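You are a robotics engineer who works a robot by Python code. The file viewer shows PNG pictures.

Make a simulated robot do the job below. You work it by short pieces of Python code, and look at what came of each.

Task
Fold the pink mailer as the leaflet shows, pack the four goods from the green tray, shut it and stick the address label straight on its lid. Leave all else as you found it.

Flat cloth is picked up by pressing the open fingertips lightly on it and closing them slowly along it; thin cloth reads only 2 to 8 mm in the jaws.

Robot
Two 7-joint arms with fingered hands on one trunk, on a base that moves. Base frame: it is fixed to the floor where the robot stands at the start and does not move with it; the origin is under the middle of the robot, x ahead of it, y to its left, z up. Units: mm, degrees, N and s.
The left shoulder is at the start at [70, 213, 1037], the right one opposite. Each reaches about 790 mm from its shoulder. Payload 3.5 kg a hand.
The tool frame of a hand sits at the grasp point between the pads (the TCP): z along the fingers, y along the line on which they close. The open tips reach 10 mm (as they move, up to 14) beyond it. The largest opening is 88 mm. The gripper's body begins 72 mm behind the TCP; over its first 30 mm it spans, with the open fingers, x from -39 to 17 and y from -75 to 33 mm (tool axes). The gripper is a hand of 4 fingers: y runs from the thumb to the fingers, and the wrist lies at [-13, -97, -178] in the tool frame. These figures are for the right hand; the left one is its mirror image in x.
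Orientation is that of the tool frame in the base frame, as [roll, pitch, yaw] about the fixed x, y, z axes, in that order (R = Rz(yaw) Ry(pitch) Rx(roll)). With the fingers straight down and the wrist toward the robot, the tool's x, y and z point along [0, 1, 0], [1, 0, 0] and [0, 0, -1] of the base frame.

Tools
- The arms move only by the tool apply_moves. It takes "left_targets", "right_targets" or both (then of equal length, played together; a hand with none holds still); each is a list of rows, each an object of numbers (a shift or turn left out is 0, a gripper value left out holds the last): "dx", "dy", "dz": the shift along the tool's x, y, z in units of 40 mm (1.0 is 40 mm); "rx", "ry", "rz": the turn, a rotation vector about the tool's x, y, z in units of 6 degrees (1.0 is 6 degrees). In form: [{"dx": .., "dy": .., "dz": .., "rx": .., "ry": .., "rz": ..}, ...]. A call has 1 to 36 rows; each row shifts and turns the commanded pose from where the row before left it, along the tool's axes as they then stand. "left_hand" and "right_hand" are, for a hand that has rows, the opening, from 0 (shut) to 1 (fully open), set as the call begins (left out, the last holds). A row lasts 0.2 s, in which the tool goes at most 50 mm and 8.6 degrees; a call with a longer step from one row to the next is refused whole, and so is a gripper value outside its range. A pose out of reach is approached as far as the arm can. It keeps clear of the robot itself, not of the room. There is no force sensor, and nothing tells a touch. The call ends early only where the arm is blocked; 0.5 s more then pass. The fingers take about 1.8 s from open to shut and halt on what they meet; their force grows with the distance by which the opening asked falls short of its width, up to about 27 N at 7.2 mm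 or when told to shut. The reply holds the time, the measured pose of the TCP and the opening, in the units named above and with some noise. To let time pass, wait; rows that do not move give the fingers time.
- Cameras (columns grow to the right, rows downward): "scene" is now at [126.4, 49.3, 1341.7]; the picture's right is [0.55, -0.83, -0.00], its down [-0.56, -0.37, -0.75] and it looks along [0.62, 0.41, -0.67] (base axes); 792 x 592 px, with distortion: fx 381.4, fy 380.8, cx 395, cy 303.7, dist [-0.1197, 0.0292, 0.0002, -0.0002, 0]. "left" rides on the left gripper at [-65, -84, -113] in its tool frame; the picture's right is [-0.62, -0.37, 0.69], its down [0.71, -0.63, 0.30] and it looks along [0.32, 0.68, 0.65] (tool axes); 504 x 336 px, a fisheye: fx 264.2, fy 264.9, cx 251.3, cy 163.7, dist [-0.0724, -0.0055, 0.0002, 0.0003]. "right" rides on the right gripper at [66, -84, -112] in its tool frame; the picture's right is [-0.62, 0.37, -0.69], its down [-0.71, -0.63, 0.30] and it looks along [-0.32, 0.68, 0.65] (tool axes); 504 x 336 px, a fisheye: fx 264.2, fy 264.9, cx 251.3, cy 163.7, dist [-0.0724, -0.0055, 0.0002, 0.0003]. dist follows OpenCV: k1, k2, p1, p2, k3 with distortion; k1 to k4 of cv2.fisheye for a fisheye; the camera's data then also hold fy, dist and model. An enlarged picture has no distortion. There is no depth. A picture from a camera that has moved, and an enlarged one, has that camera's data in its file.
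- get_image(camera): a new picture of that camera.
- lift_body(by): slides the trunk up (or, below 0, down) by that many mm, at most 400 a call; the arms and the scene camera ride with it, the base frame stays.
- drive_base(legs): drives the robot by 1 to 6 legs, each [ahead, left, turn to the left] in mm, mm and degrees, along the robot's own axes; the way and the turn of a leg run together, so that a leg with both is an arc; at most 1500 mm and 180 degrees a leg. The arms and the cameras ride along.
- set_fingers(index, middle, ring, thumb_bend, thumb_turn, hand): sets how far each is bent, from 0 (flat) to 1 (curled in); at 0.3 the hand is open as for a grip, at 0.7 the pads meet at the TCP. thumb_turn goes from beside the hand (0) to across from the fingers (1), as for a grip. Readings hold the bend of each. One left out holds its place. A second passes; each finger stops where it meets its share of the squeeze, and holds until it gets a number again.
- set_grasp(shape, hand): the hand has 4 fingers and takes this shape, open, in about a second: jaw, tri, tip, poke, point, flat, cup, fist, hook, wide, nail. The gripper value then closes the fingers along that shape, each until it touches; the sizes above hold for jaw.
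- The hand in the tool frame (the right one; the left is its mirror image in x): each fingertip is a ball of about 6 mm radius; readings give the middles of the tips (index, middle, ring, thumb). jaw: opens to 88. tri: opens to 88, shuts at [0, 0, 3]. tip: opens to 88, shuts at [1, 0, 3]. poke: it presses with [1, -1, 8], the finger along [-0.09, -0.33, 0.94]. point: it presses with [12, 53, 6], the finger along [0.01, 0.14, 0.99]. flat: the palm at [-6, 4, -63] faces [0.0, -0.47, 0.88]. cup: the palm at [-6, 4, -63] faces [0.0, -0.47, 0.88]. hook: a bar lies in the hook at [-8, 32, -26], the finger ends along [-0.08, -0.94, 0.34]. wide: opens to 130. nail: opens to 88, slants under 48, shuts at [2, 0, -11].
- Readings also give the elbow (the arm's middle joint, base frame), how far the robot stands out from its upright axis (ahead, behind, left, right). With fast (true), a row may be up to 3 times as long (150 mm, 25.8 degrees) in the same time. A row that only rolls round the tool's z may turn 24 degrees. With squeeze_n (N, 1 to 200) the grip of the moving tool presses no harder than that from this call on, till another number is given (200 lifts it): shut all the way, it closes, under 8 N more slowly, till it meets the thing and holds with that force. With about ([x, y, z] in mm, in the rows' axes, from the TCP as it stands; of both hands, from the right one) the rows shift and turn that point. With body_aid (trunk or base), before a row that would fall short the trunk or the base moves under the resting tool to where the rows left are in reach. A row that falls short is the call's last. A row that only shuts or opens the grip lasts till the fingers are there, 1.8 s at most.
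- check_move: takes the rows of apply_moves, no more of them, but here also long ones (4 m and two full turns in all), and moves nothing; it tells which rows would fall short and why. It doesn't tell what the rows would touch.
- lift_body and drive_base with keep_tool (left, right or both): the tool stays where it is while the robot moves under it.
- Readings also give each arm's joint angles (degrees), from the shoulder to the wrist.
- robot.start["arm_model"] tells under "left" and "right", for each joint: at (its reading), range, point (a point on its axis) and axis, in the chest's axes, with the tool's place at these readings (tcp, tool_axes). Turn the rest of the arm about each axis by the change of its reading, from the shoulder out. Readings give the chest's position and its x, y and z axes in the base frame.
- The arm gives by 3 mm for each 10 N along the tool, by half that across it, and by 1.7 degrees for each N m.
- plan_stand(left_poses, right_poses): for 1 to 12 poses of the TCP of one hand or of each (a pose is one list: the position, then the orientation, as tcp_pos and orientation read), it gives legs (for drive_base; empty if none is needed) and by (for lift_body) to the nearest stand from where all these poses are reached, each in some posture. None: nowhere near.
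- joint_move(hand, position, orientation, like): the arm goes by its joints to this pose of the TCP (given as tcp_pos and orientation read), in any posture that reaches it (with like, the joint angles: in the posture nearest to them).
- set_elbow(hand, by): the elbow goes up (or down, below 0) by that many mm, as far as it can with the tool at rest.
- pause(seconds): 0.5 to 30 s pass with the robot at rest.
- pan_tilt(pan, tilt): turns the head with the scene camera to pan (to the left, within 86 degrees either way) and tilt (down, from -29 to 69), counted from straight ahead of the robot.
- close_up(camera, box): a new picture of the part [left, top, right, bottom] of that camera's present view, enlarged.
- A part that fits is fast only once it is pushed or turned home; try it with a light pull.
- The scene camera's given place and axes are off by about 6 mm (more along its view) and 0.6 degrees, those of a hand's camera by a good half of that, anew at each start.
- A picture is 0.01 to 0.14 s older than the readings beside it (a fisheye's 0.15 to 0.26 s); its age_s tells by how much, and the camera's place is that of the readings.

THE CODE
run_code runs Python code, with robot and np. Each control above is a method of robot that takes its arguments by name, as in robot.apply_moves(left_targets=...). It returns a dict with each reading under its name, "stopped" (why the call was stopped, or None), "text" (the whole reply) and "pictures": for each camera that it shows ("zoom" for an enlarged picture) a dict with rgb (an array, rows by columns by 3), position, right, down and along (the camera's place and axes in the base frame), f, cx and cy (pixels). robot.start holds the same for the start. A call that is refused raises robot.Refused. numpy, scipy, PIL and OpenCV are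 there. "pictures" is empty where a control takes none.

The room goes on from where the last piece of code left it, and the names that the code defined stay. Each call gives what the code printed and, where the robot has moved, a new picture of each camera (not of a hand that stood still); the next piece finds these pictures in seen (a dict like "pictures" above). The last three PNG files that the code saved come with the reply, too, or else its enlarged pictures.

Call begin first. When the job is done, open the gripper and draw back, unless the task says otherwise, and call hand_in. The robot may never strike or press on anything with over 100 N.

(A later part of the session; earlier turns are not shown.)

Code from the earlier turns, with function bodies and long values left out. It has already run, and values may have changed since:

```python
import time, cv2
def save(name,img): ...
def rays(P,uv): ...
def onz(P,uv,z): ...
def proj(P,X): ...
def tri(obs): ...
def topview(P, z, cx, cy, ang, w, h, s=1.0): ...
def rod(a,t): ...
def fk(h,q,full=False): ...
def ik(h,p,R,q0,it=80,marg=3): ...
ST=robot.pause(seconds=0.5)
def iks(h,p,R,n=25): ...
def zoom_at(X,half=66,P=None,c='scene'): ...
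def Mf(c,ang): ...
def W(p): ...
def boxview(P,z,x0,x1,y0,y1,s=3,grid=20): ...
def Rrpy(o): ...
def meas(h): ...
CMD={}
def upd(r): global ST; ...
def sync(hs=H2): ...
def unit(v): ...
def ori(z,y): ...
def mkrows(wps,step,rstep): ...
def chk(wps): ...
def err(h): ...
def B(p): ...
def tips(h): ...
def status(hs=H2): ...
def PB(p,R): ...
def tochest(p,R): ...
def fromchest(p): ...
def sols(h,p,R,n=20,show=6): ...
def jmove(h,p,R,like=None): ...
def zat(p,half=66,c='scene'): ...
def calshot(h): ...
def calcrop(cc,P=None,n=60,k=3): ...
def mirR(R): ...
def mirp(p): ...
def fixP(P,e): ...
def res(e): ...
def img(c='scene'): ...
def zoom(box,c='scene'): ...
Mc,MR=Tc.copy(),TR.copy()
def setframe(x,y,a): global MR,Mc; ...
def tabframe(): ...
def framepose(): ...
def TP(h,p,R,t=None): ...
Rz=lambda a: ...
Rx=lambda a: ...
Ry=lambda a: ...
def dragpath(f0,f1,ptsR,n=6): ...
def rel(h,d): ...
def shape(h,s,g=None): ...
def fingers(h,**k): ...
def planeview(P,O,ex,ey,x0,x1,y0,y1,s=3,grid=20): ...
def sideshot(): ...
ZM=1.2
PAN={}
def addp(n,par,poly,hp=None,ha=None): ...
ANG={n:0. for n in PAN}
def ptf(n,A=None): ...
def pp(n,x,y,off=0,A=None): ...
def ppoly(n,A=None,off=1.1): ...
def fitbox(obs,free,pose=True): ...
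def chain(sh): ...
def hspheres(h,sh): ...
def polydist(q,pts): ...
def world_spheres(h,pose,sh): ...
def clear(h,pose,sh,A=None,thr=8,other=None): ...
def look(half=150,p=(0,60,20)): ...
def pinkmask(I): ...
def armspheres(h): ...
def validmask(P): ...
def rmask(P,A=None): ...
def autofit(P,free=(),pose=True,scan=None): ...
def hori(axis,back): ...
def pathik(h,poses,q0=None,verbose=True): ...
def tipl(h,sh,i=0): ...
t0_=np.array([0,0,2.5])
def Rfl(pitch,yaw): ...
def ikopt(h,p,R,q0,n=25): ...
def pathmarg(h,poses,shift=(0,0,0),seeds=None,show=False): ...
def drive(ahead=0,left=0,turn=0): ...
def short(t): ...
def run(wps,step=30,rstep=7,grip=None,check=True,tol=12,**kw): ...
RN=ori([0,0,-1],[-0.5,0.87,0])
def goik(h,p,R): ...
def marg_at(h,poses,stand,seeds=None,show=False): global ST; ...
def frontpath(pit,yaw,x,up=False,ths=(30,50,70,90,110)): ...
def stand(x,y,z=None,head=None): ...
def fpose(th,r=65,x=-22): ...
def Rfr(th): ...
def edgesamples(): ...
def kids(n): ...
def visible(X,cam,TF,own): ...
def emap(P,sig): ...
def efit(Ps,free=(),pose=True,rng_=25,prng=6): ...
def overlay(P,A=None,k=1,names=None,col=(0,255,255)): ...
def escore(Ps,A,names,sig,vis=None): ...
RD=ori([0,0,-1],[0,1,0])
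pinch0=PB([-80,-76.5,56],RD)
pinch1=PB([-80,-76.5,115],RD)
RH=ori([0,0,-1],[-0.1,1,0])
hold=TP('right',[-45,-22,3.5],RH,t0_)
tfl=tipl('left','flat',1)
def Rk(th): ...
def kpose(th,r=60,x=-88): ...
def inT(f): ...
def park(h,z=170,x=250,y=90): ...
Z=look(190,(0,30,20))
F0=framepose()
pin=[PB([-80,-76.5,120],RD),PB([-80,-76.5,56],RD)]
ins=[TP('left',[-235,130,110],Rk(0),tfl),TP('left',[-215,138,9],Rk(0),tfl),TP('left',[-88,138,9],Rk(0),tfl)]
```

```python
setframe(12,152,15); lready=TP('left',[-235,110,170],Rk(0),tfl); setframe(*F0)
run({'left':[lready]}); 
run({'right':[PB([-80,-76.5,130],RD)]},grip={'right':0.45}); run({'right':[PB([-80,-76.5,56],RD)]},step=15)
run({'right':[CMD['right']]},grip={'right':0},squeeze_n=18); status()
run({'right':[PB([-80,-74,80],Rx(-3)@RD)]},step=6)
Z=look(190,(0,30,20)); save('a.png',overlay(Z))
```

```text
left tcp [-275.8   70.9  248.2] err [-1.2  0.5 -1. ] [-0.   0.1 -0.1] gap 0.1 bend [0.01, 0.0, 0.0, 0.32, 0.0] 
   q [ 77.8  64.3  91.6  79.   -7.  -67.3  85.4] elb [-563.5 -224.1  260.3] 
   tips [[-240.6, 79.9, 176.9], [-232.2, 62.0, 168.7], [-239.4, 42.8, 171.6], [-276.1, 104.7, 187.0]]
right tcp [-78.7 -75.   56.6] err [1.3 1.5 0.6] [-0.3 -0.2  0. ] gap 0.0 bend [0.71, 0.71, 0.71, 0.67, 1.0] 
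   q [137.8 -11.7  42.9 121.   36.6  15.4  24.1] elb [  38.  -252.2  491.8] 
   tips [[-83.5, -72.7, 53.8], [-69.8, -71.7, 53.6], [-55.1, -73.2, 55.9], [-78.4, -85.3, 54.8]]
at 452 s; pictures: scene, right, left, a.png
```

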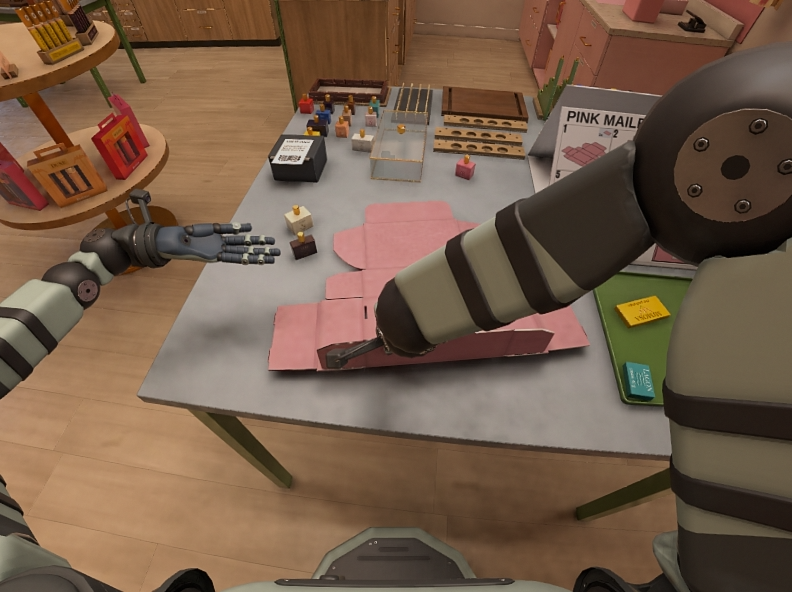

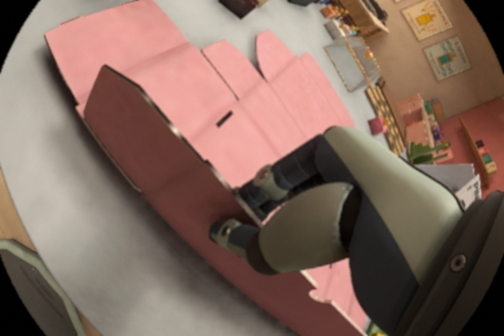

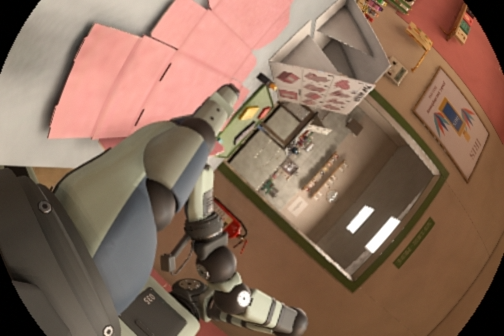

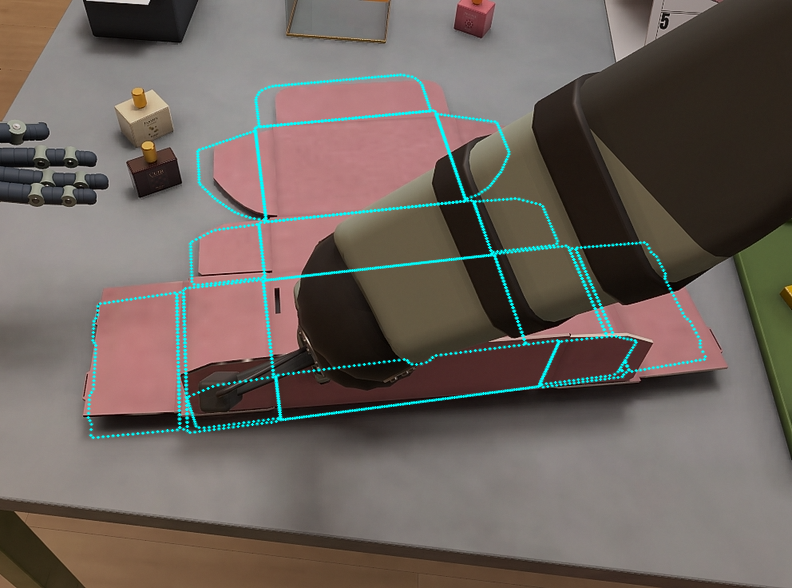

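```python
TILT=dict(z=0.,rx=0.,ry=0.); ANG.update(TILT)
def ptf(n,A=None):
    A={**ANG,**(A or {})}; d=PAN[n]
    if d['par'] is None:
        if A['rx']==0 and A['ry']==0: return np.eye(3),np.array([0,0,A['z']])
        return rod(np.array([1.,0,0]),np.radians(A['rx']))@rod(np.array([0,1.,0]),np.radians(A['ry'])),np.array([0,0,A['z']])
    R0,t0=ptf(d['par'],A); R=rod(d['ha'],np.radians(A[n])); return R0@R,t0+R0@(d['hp']-R@d['hp'])
setframe(8,152,15)
run({'right':[PB([-80,-70,118],Rx(-7)@RD)]},step=6); status(['right'])
Z=look(190,(0,30,20)); ZL=img('left'); ZR=img('right')
setframe(10,150,11); ANG.update(z=42,rx=-7,ry=4)
save('a.png',overlay(Z)); save('b.png',np.hstack([overlay(ZL,k=1.5),overlay(ZR,k=1.5)]))
```

```text
right tcp [-78.  -68.3 119.1] err [2.  1.7 1.1] [-0.3 -0.2  0.1] gap 0.0 bend [0.7, 0.71, 0.71, 0.67, 1.0] 
   q [149.5  -4.   50.  125.7  36.5  -1.5  22.9] elb [  72.1 -254.2  536.1] 
   tips [[-84.2, -67.2, 115.8], [-68.0, -65.9, 116.8], [-55.4, -67.0, 118.9], [-78.2, -77.3, 118.1]]
at 454 s; pictures: scene, right, a.png, b.png
```

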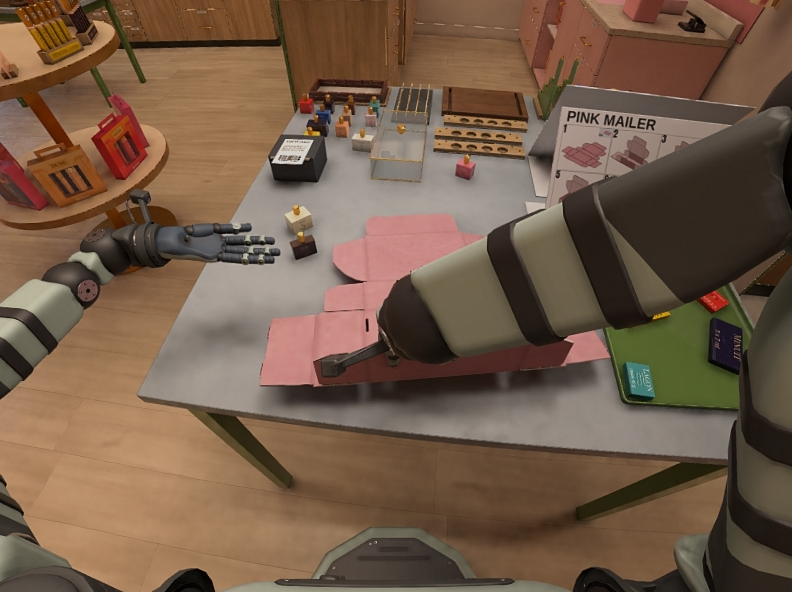

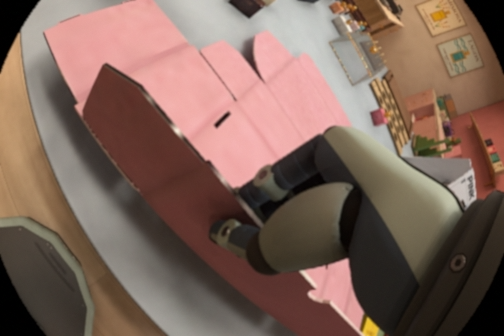

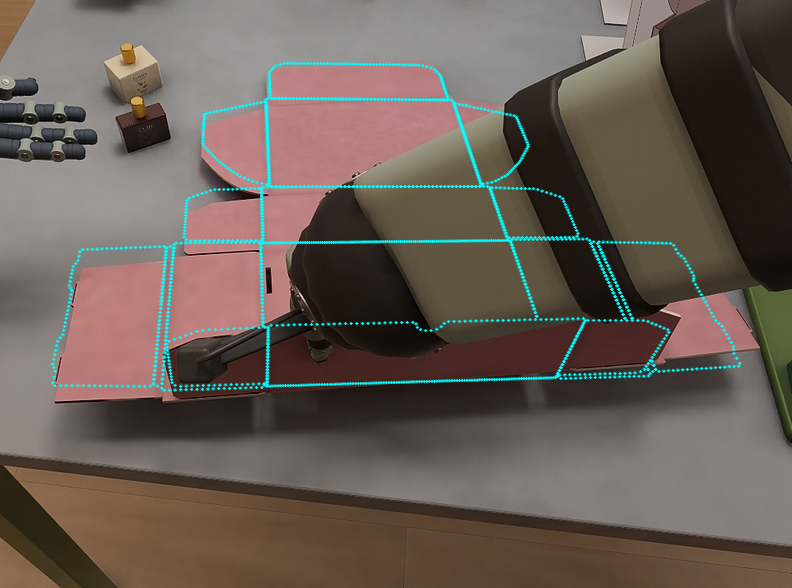

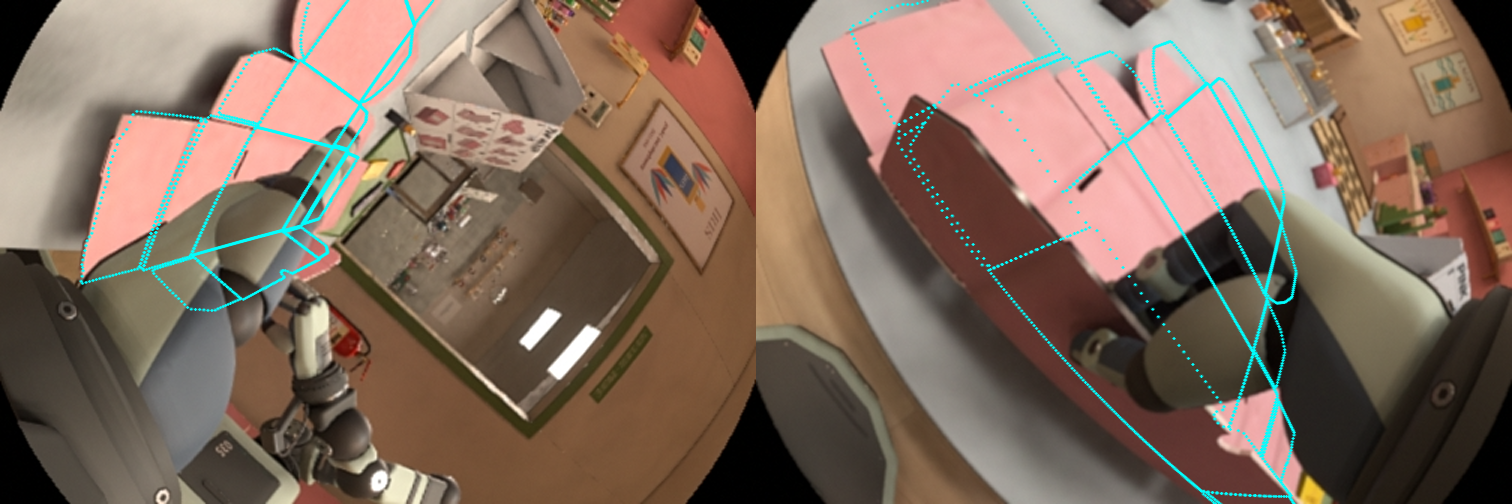

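```python
obs=[(Z,(56,401),'IL',-277,-70.5),(Z,(84,268),'IL',-277,70.5),(Z,(758,348),'IR',277,-70.5),(Z,(184,251),'EKL',-187,83),(Z,(201,153),'WL',-175,219),(Z,(259,251),'EKL',-115.5,80),(Z,(163,399),'SL',-195.5,-77.5),
 (ZL,(123/1.5,114/1.5),'IL',-277,70.5),(ZL,(80/1.5,283/1.5),'IL',-277,-70.5),(ZR,((822-756)/1.5,48/1.5),'IL',-277,-70.5),(ZR,((1137-756)/1.5,56/1.5),'WL',-175,219)]
fitbox(obs,['z','rx','ry','K'])
for n,x,y in [('EKL',-187,136),('EKL',-187,83),('K',-100,140),('IL',-277,70),('WL',-175,219),('IR',277,0),('T',0,374)]: print(n,pp(n,x,y,-1.1))
save('a.png',overlay(Z))
```

```text
pose [ 12.6 145.6  11.9] {'z': 47.0, 'rx': -9.4, 'ry': 0.6, 'K': 1.9} res [[-0.4, 1.3], [-2.1, 0.4], [-0.1, -0.2], [0.3, 0.9], [-0.2, 3.6], [4.0, -1.9], [1.1, 2.6], [-2.6, 0.8], [-2.7, 1.0], [7.7, -1.8], [3.4, -3.2]]
EKL [-187.   134.8   28.6]
EKL [-187.    82.3   35.5]
K [-100.   138.6   27.2]
IL [-277.    69.5   38.3]
WL [-174.9  217.1   17.6]
IR [277.   -0.4  44.4]
T [  0.1 370.5  -4.3]
at 454 s; pictures: a.png
```

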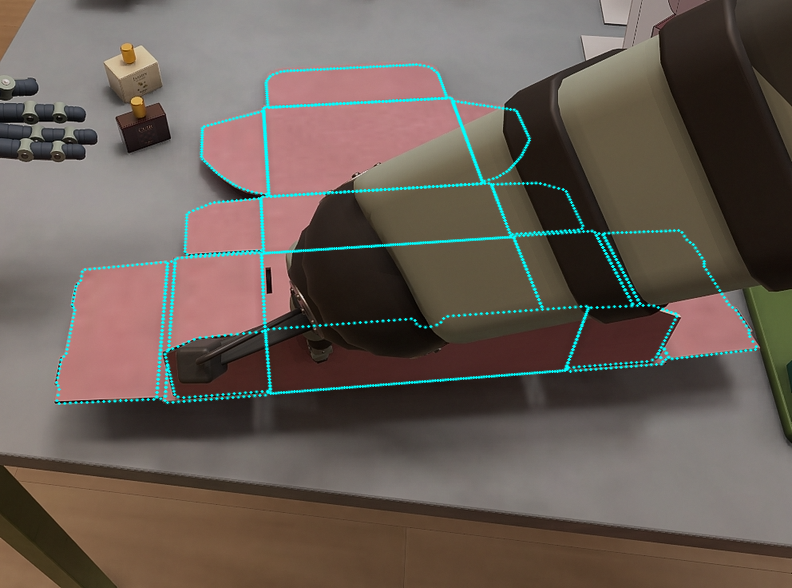

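```python
run({'right':[(CMD['right'][0]+MR@np.array([0,3,25.]),MR@Rx(-3)@MR.T@CMD['right'][1])]},step=6)
ANG.update(z=68,rx=-12.5,K=3)
print(ST['left_fingertips']); tfl=np.array(ST['left_fingertips'][1])
ins=[TP('left',[-225,128,110],Rk(0),tfl),TP('left',[-215,130,25],Rk(0),tfl),TP('left',[-210,130,10],Rk(0),tfl),TP('left',[-160,130,10],Rk(0),tfl),TP('left',[-90,130,10],Rk(0),tfl)]
for p in ins: print(clear('left',p,'flat',thr=15))
run({'left':ins[:2]},step=20); run({'left':ins[2:4]},step=8); status(['left'])
Z=look(130,(-150,90,20)); save('a.png',Z['rgb'])
```

```text
[[-9.0, 77.6, -17.4], [9.0, 89.2, -16.0], [28.1, 82.4, -19.8], [-33.8, 47.4, -38.7]]
{}
{}
{'table': ('midtip', 4.2)}
{'table': ('midtip', 4.2)}
{'EKL': ('palm', -3.6), 'WL': ('th2', -1.0), 'table': ('midtip', 4.2)}
left tcp [-201.3  141.2   89.6] err [2.4 2.2 0.2] [-0.1 -0.   0.5] gap 0.1 bend [0.01, 0.0, 0.0, 0.32, 0.0] 
   q [ 61.9  39.   91.2  51.2 -12.1 -73.3  74.2] elb [-458.9 -136.4  175.7] 
   tips [[-166.1, 150.4, 18.3], [-157.5, 132.5, 10.2], [-164.6, 113.3, 13.2], [-201.8, 174.9, 28.3]]
at 461 s; pictures: scene, right, left, a.png
```

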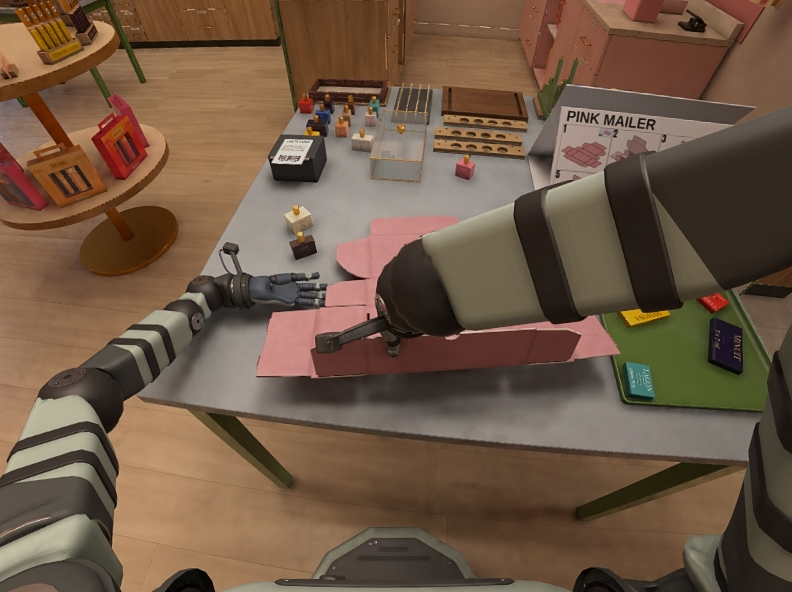

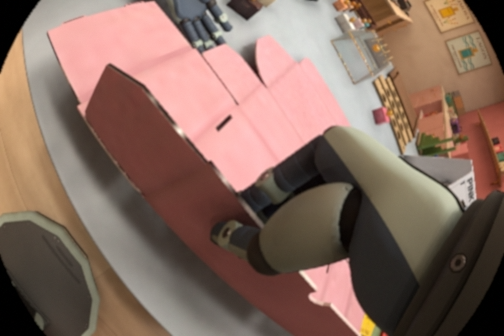

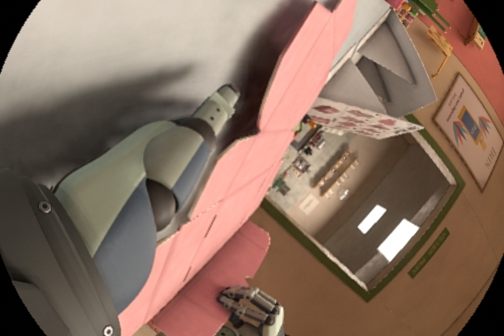

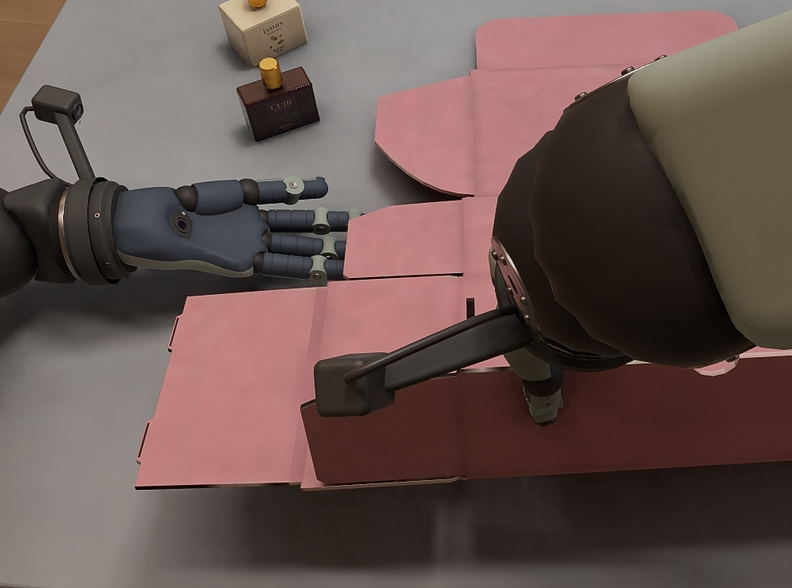

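```python
run({'left':ins[4:]},step=8)
pc=B(CMD['right'][0]); Rcur=MR.T@CMD['right'][1]; print(pc)
Rup=Rx(10)@Rcur
run({'right':[PB([pc[0],pc[1]-8,62],Rup)]},step=8); status()
run({'right':[CMD['right']]},grip={'right':0.5}); 
run({'right':[rel('right',[0,0,65])]},step=15)
Z=look(190,(0,30,20)); ANG.update(z=0,rx=0,ry=0,K=0); save('a.png',overlay(Z))
```

```text
[-79.3 -64.  143. ]
left tcp [-132.8  140.9   89.3] err [ 0.9  1.9 -0.1] [-0.1 -0.   0.4] gap 0.1 bend [0.0, 0.0, 0.0, 0.32, 0.0] 
   q [ 63.1  33.6  89.3  54.7 -11.5 -64.2  73. ] elb [-432.8 -129.3  175.6] 
   tips [[-99.3, 150.8, 11.2], [-89.0, 132.1, 9.9], [-96.8, 113.0, 11.1], [-133.3, 174.6, 28.0]]
right tcp [-77.8 -70.6  62.8] err [1.5 1.3 0.8] [-0.3 -0.2 -0.2] gap 0.0 bend [0.7, 0.71, 0.72, 0.68, 1.0] 
   q [141.1 -12.8  49.  130.1  42.3  17.5  33.8] elb [  38.3 -209.9  503.2] 
   tips [[-83.2, -68.7, 58.5], [-68.5, -68.4, 59.3], [-54.6, -70.4, 63.6], [-77.9, -78.3, 60.3]]
at 469 s; pictures: scene, right, left, a.png
```

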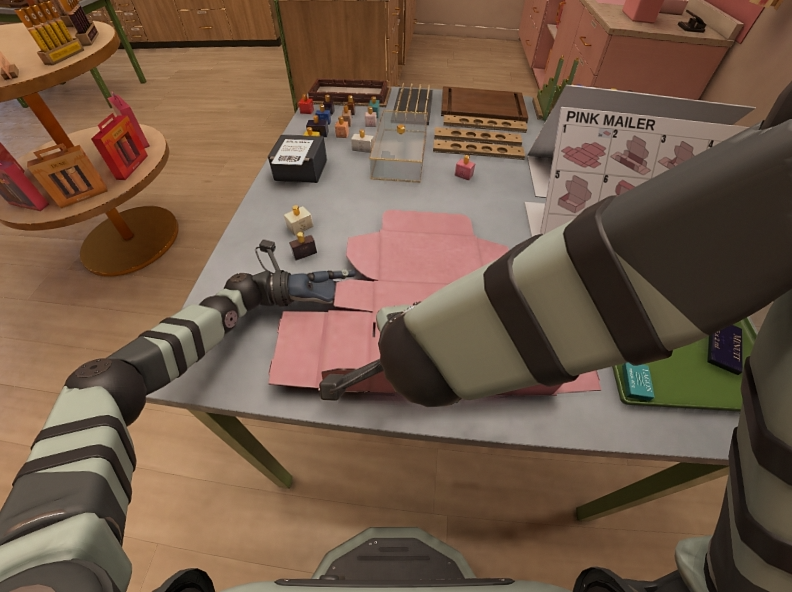

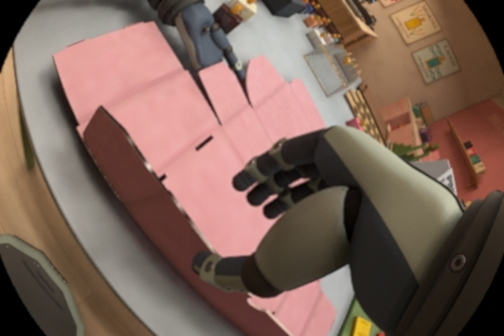

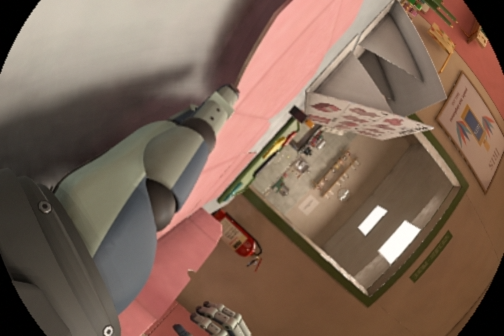

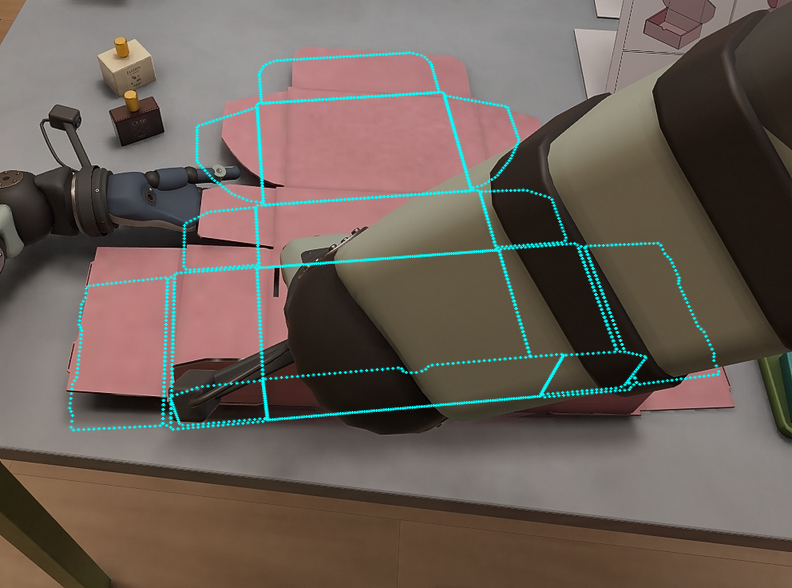

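```python
run({'right':[rel('right',[40,10,15]),park('right',160,230,110)]},grip={'right':0.8})
Z=look(190,(0,30,20)); ZL=img('left'); ZR=img('right')
save('a.png',overlay(Z,k=1.5)); save('b.png',cv2.resize(ZR['rgb'],None,fx=2,fy=2,interpolation=cv2.INTER_CUBIC))
```

```text
at 472 s; pictures: scene, right, a.png, b.png
```

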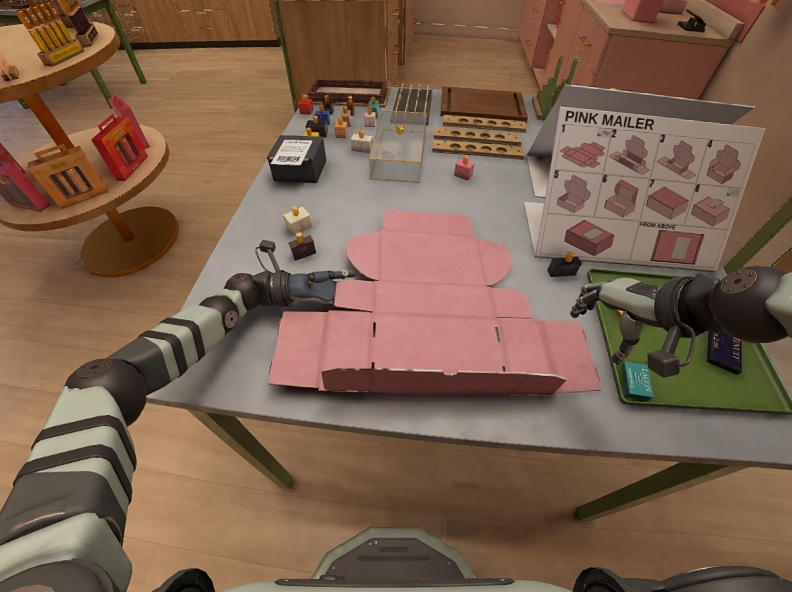

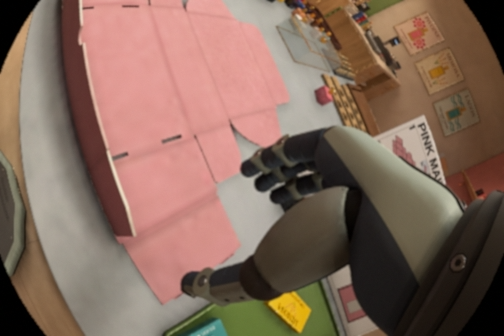

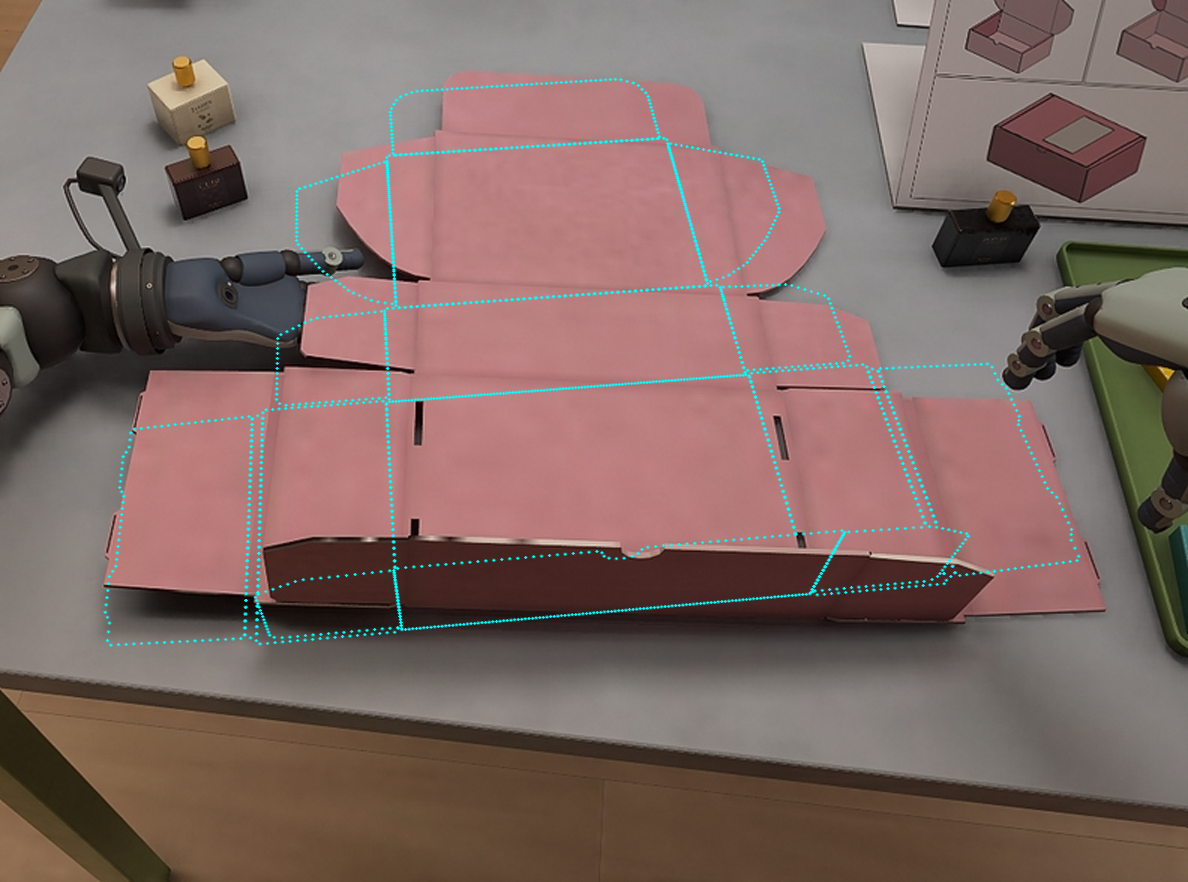

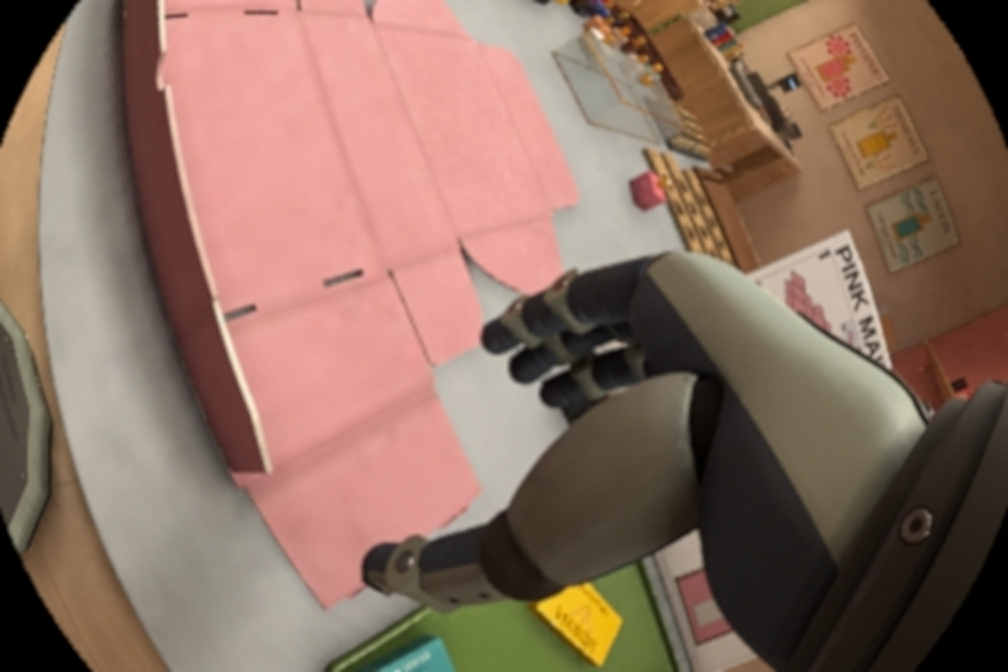

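```python
k=1.5
obs=[(Z,np.array(uv)/k,n,x,y) for uv,n,x,y in [((104,585),'IL',-277,-70.5),((150,371),'IL',-277,70.5),((1105,608),'IR',277,-70.5),((1031,402),'IR',277,70.5),((437,131),'Lid',-107.5,302),((824,222),'WR',175,219),((337,203),'WL',-175,219),((871,554),'F',115.5,-153),((413,369),'EKL',-115.5,80),((965,621),'SR',195.5,-77.5)]]
obs+=[(ZR,(327/2,607/2),'IR',277,-70.5),(ZR,(481/2,490/2),'IR',277,70.5),(ZR,(461/2,238/2),'Lid',107.5,154)]
ANG.update(z=15,ry=3)
fitbox(obs,['z','rx','ry']); print(tips('left'))
for n,x,y in [('base',-100,50),('base',0,0),('K',-100,140),('IR',277,0),('T',100,374)]: print(n,pp(n,x,y,-1.1))
hold=[TP('right',[-45,-15,125],RH,t0_),TP('right',[-45,-15,45],RH,t0_),TP('right',[-45,-20,3.5],RH,t0_)]
for p in hold: print(clear('right',p,0.8,thr=12))
print(short(chk({'right':hold})))
```

```text
pose [ 23.4 141.2   6.5] {'z': 13.9, 'rx': -0.0, 'ry': 3.5} res [[-0.1, 0.4], [0.4, 0.7], [-0.2, 3.4], [-0.6, 1.8], [-0.6, -1.6], [3.4, 3.3], [-0.2, 1.2], [0.1, -1.6], [1.3, 0.3], [1.0, 0.0], [2.6, -5.0], [2.2, -3.8], [2.7, -2.6]]
[[-119.2  147.1   15.2]
 [-108.4  129.    11.4]
 [-114.6  109.4   13. ]
 [-156.6  167.1   29.5]]
base [-99.8  50.   20. ]
base [ 0.  0. 14.]
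K [-99.8 140.   20. ]
IR [276.5  -0.   -3. ]
T [ 99.8 374.    7.6]
{}
{}
{'base': ('mid2', -5.9), 'F': ('palm', -3.3), 'table': ('midtip', -3.0)}
every row is in reach
at 472 s; pictures: scene
```

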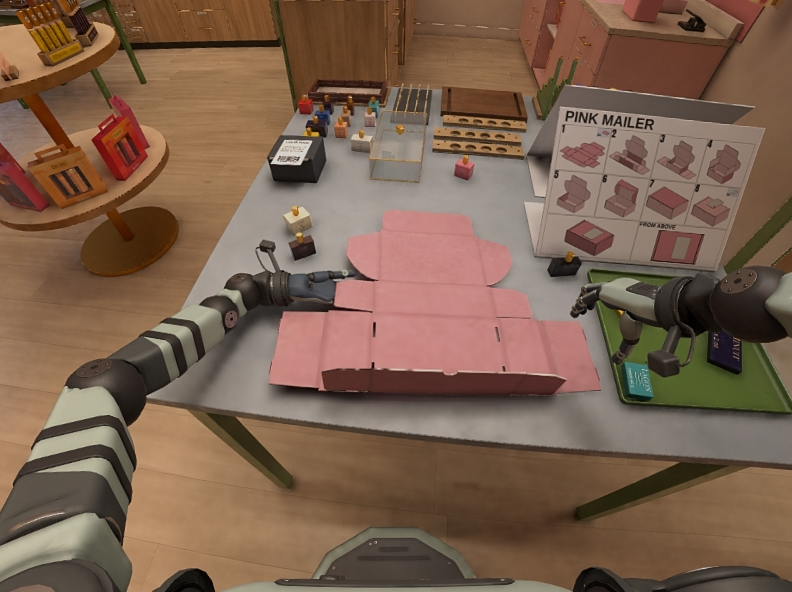

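```python
RS=ori([0,0,-1],[-1,0.05,0])
run({'right':[TP('right',[-40,35,125],RS,t0_),TP('right',[-40,35,40],RS,t0_)]},grip={'right':0.9}); run({'right':[TP('right',[-40,35,21],RS,t0_)]},step=5)
run({'left':[TP('left',[-86,132,10],Rk(0),tfl)]},step=5); status()
run({'right':[TP('right',[-40,35,3.5],RS,t0_)]},step=4); status()
ANG.update(z=0,rx=0,ry=0,K=18)
Z=look(170,(-30,50,30)); efit(Z,['K','EKL'],rng_=12); save('a.png',overlay(Z,k=1.5))
```

```text
left tcp [-128.6  144.2   88.2] err [ 1.1  3.2 -1.2] [ 0.  -0.2  0.2] gap 80.6 bend [0.0, 0.0, 0.02, 0.32, 0.0] 
   q [ 64.5  23.5  89.5  39.8  -9.2 -74.3  72.9] elb [-381.7 -137.3  168.7] 
   tips [[-93.9, 155.2, 13.7], [-84.6, 135.4, 9.0], [-91.6, 117.6, 13.0], [-128.7, 178.0, 27.0]]
right tcp [-39.   38.   24.2] err [1.  3.  0.7] [-0.2  0.1 -0.3] gap 78.6 bend [0.34, 0.34, 0.35, 0.35, 0.98] 
   q [110.7  24.1  46.9  92.5  15.9 -25.8 -95.2] elb [ 232.6 -124.9  370.5] 
   tips [[-83.9, 35.1, 20.8], [-84.2, 49.4, 21.1], [-82.9, 63.5, 23.7], [8.5, 35.8, 21.7]]
left tcp [-129.6  143.8   88.8] err [ 0.2  2.8 -0.6] [0.2 0.2 0.3] gap 80.6 bend [0.0, 0.0, 0.0, 0.32, 0.0] 
   q [ 64.6  23.5  89.1  39.7  -9.2 -74.3  72.7] elb [-380.8 -138.   171.1] 
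   tips [[-94.5, 153.9, 12.3], [-87.2, 135.5, 8.1], [-95.6, 116.9, 6.4], [-130.2, 177.8, 27.7]]
right tcp [-39.3  37.7  13.3] err [0.7 2.7 7.3] [ 0.2  0.9 -0.2] gap 81.1 bend [0.34, 0.34, 0.35, 0.32, 0.98] 
   q [108.8  23.9  46.4  91.7  14.2 -24.8 -96.3] elb [ 236.1 -121.3  359.1] 
   tips [[-84.2, 34.8, 10.5], [-84.6, 49.1, 11.0], [-83.2, 63.1, 13.6], [8.1, 35.6, 10.2]]
pose [ 35.3 141.6   0.8] {'K': 11.5, 'EKL': 16.0}
at 480 s; pictures: scene, right, left, a.png
```

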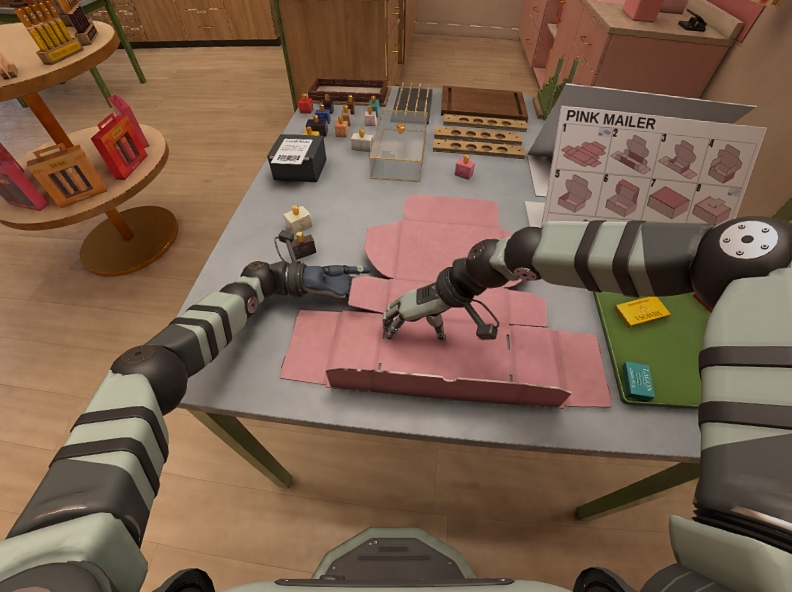

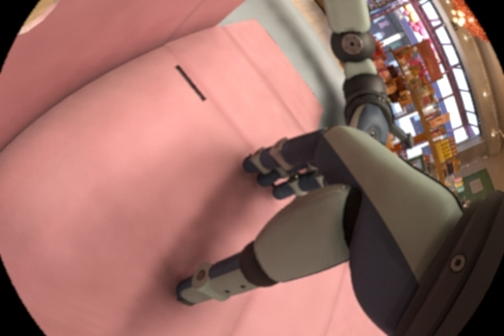

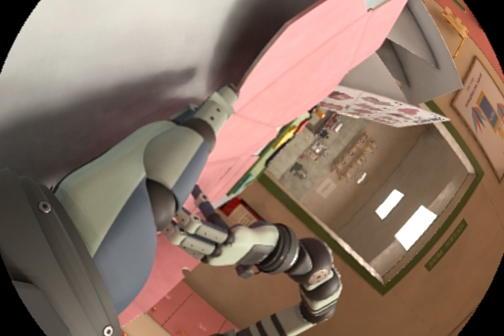

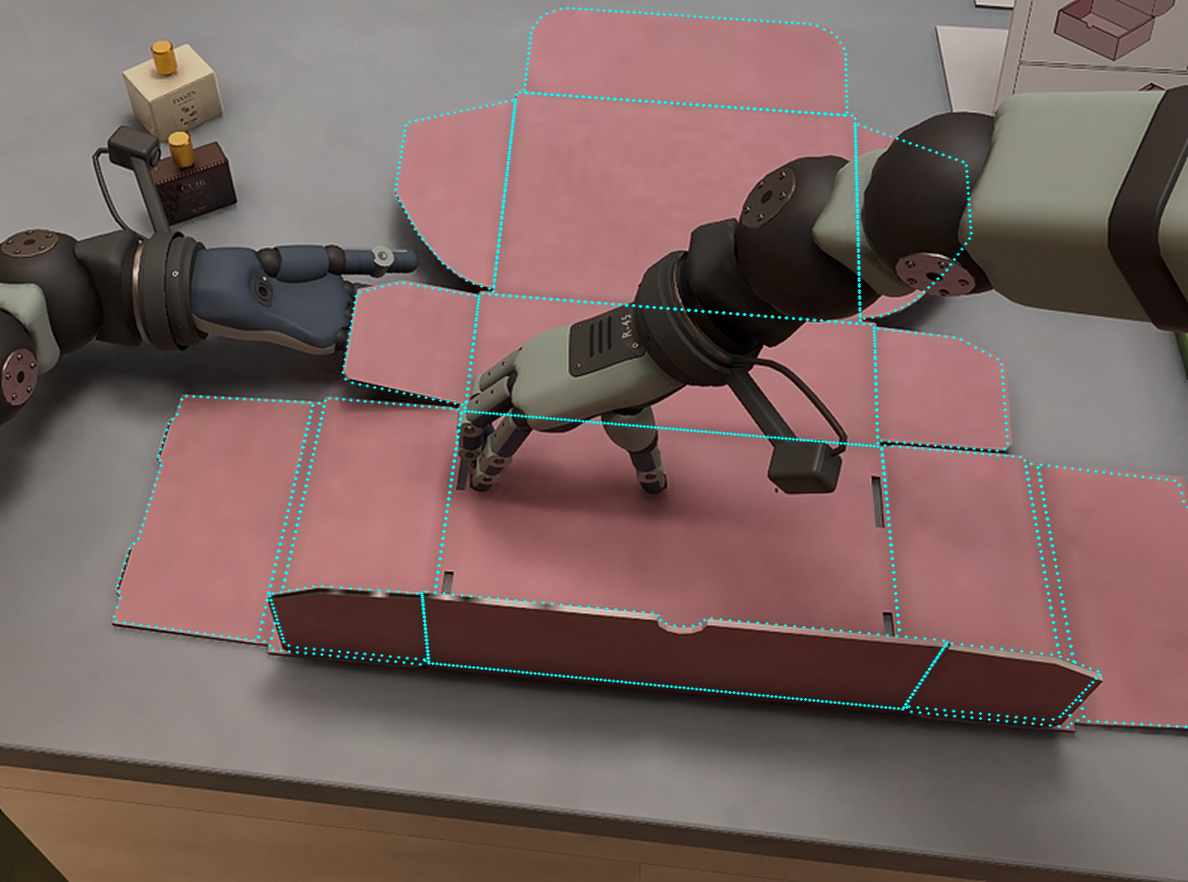

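```python
print(tips('left'))
def kpose(th,r=58,x=-88): return TP('left',pp('K',x,76.5+r,-7.1,{'K':th}),Rk(th),tfl)
for th in (18,25,35,45): print(th,clear('left',kpose(th),'flat',{'K':th},thr=-20))
# keep the present yaw of the hand, so that the wrist stays away from the bottle
def kpose(th,r=58,x=-88): return TP('left',pp('K',x,76.5+r,-7.1,{'K':th}),Rz(np.interp(th,[20,80],[6,0]))@Rk(th),tfl)
for th in (18,25,35,45,60,75): print(th,clear('left',kpose(th),'flat',{'K':th},thr=-1,other=('right',CMD['right'],0.9)))
run({'left':[kpose(t) for t in (18,25,35,45)]},step=4,rstep=4); status()
ANG['K']=45
Z=look(170,(-30,50,50)); efit(Z,['K','EKL','Lid','WL'],rng_=14); save('a.png',overlay(Z,k=1.5))
```

```text
[[-121.4  143.4   12.3]
 [-112.3  125.8    8.1]
 [-118.8  106.5    6.4]
 [-159.3  163.6   27.7]]
18 {'bottleBrown': ('cam', 6.0)}
25 {'bottleBrown': ('cam', 24.2)}
35 {}
45 {}
18 {'K': ('ring2', -7.2), 'Lid': ('idxtip', -5.9), 'EKL': ('palm', -11.2), 'WL': ('idxtip', -2.3), 'bottleBrown': ('cam', 15.2)}
25 {'K': ('idx2', -7.6), 'Lid': ('idxtip', -6.6), 'EKL': ('palm', -11.6), 'WL': ('idx2', -2.6)}
35 {'K': ('idx2', -7.4), 'Lid': ('idxtip', -7.1), 'EKL': ('palm', -10.0), 'WL': ('idx2', -4.3)}
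45 {'K': ('idxtip', -5.8), 'Lid': ('idxtip', -7.0), 'EKL': ('palm', -5.6), 'WL': ('idx2', -6.0)}
60 {'K': ('idxtip', -5.1), 'Lid': ('idxtip', -5.8), 'EKL': ('idx2', -1.0), 'WL': ('thtip', -5.4)}
75 {'K': ('idxtip', -4.6), 'Lid': ('idxtip', -5.1), 'WL': ('th2', -7.4), 'otherhand': ('ringtip', 'ring1', 29.5)}
left tcp [-135.6   84.4  101.3] err [-0.3  5.8 -0.1] [0.2 0.4 0.4] gap 0.1 bend [0.01, 0.0, 0.02, 0.32, 0.0] 
   q [ 66.4  11.7  85.1  20.2 -22.4 -93.6  42.7] elb [-321.  -158.2  172.4] 
   tips [[-95.9, 140.5, 53.8], [-90.4, 129.0, 37.3], [-99.2, 113.5, 28.4], [-129.3, 151.1, 81.4]]
right tcp [-54.2  32.5  11.8] err [1.  1.9 5.8] [ 0.2  0.2 -0.3] gap 81.3 bend [0.33, 0.33, 0.35, 0.32, 0.98] 
   q [108.9  23.7  46.2  91.8  14.7 -24.6 -96.1] elb [234.  -96.2 363. ] 
   tips [[-100.3, 24.8, 7.2], [-100.3, 39.4, 8.9], [-100.4, 53.5, 11.5], [-7.8, 34.4, 8.3]]
pose [ 39.8 133.3  -5.4] {'K': 43.0, 'EKL': 17.5, 'Lid': 2.5, 'WL': -10.0}
at 485 s; pictures: scene, left, a.png
```

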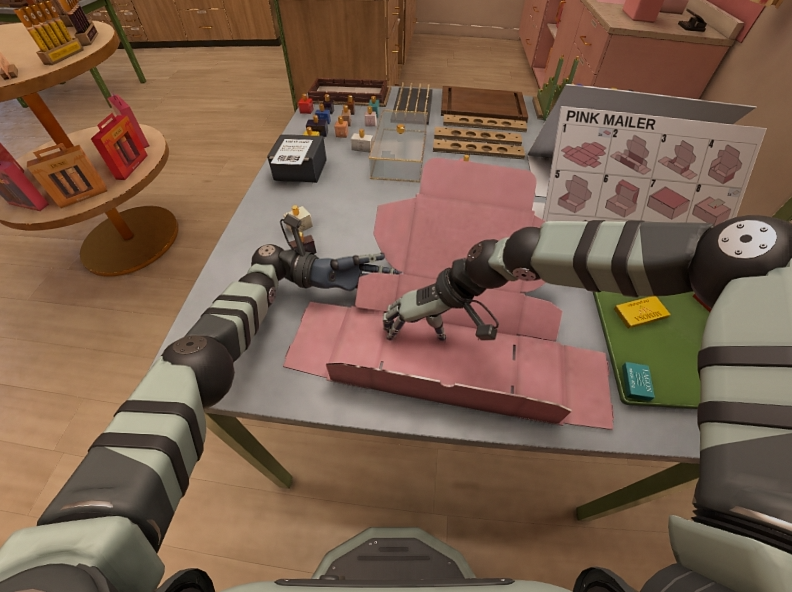

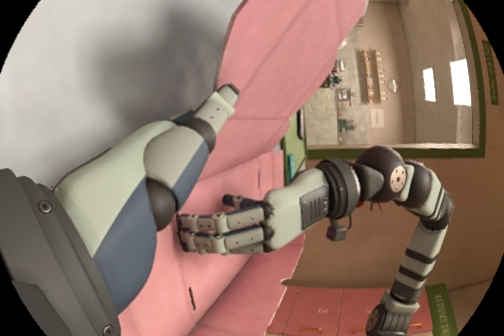

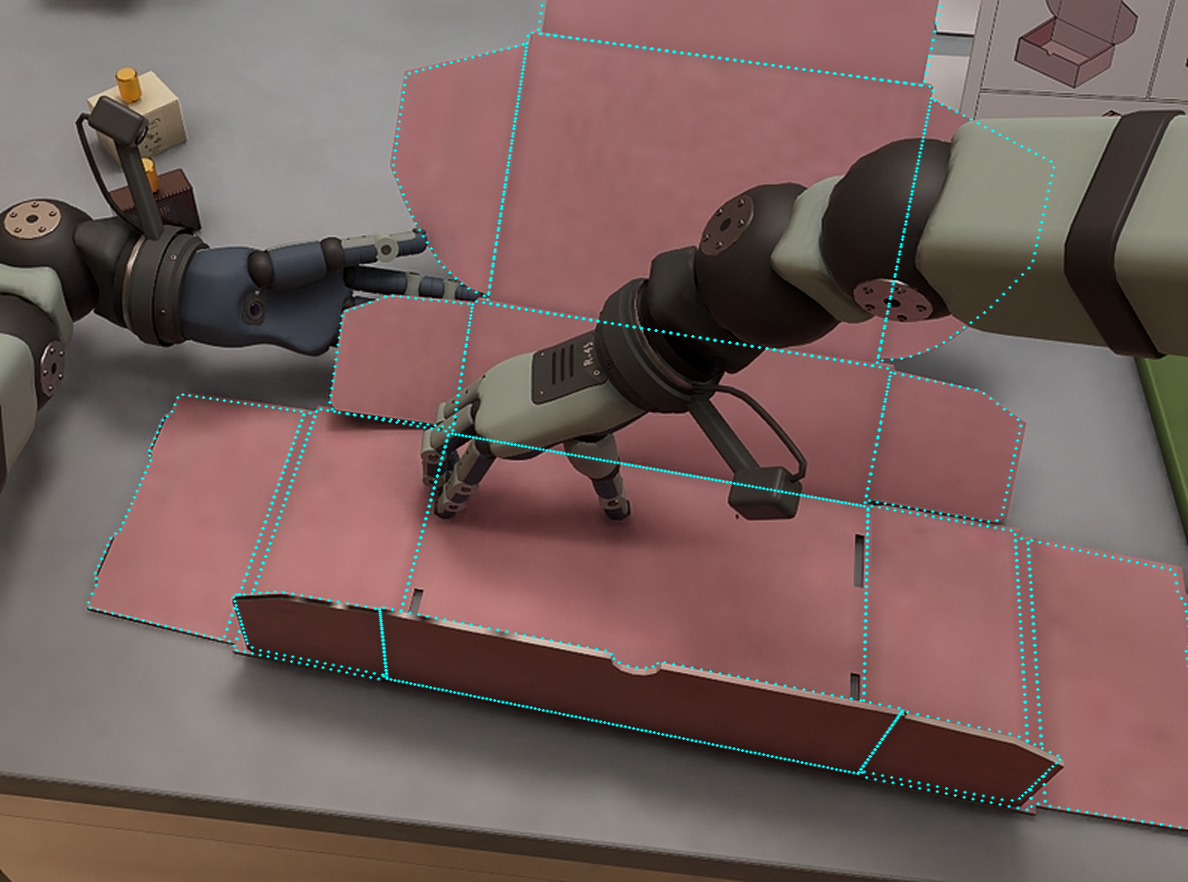

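```python
ANG['WL']=0; ANG['Lid']=0
print(tips('left'),tips('right'))
def arc(h,pose,pt,axis,deg):
    "rotate a world pose about a box-frame axis"
    Rw=MR@rod(unit(axis),np.radians(deg))@MR.T; o=W(pt); return (o+Rw@(pose[0]-o),Rw@pose[1])
p0=CMD['left']; wp=[]
for d in (10,20,30,42):
    p,R=arc('left',p0,[0,76.5,ZM],[1,0,0],d); tipw=p+R@tfl
    R2=MR@Rz(-d*0.15)@MR.T@R; wp.append((tipw-R2@tfl,R2))
    print(d,clear('left',wp[-1],'flat',{'K':43+d,'EKL':0},thr=3,other=('right',CMD['right'],0.9)),clear('right',CMD['right'],0.9,{'K':43+d,'EKL':15},thr=10))
print(short(chk({'left':wp})))
```

```text
[[-115.8  137.2   53.8]
 [-109.1  126.3   37.3]
 [-116.2  109.9   28.4]
 [-150.1  144.1   81.4]] [[-107.6   21.6    7.2]
 [-109.3   36.1    8.9]
 [-110.8   50.1   11.5]
 [ -16.8   41.2    8.3]]
10 {'K': ('ringtip', -6.2), 'Lid': ('idxtip', -0.4), 'EKL': ('mid2', -7.7), 'WL': ('idxtip', -0.4)} {'base': ('midtip', -5.3), 'SL': ('ringtip', 0.1), 'table': ('midtip', -3.0)}
20 {'K': ('ringtip', -6.0), 'Lid': ('idxtip', -0.5), 'EKL': ('mid2', -7.7), 'WL': ('idxtip', -0.5)} {'base': ('midtip', -5.3), 'SL': ('ringtip', 0.1), 'table': ('midtip', -3.0)}
30 {'K': ('ringtip', -5.8), 'Lid': ('idxtip', -0.5), 'EKL': ('mid1', -8.0), 'WL': ('idxtip', -0.6), 'otherhand': ('ringtip', 'ring1', 29.0)} {'base': ('midtip', -5.3), 'SL': ('ringtip', 0.1), 'table': ('midtip', -3.0)}
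42 {'K': ('ringtip', -5.5), 'Lid': ('idxtip', -0.2), 'EKL': ('mid1', -7.6), 'WL': ('idxtip', -0.6), 'otherhand': ('ringtip', 'ring1', 21.2)} {'base': ('midtip', -5.3), 'Lid': ('wrist', -5.2), 'SL': ('ringtip', 0.1), 'table': ('midtip', -3.0)}
every row is in reach
at 485 s; pictures: scene
```

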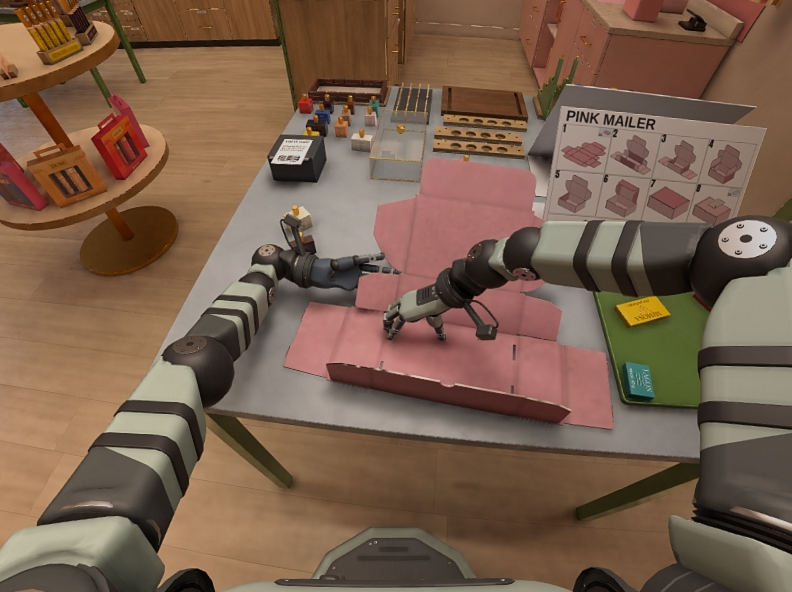

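```python
wp=[]
for d in (8,16,24,32):
    p,R=arc('left',p0,[0,76.5,ZM],[1,0,0],d); tipw=p+R@tfl
    R2=MR@Rz(-d*0.15)@MR.T@R; wp.append((tipw-R2@tfl,R2))
run({'left':wp},step=4,rstep=4); status()
ANG['K']=72
Z=look(190,(-20,50,70)); efit(Z,['K','EKL','Lid'],rng_=14); save('a.png',overlay(Z,k=1.5))
```

```text
left tcp [-153.3   28.1   84. ] err [1.2 5.3 0.6] [0.4 0.1 0.2] gap 80.9 bend [0.0, 0.0, 0.0, 0.7, 0.0] 
   q [ 63.6  15.1  84.1  26.1 -43.5 -95.8  28.2] elb [-320.4 -196.3  161.4] 
   tips [[-116.5, 107.5, 77.1], [-105.9, 100.6, 54.1], [-115.8, 94.0, 38.4], [-148.4, 96.0, 102.0]]
right tcp [-62.5  33.2   9.6] err [1.  1.  3.6] [-0.   0.3 -0.3] gap 78.3 bend [0.33, 0.34, 0.35, 0.36, 0.98] 
   q [108.6  23.5  46.2  91.7  14.5 -24.7 -96.2] elb [236.6 -64.4 362.3] 
   tips [[-107.6, 21.7, 6.5], [-109.1, 35.1, 5.4], [-110.7, 49.1, 9.3], [-17.1, 40.3, 7.3]]
pose [ 41.1 130.7  -5.2] {'K': 70.0, 'EKL': 18.0, 'Lid': 0.5}
at 488 s; pictures: scene, right, left, a.png
```

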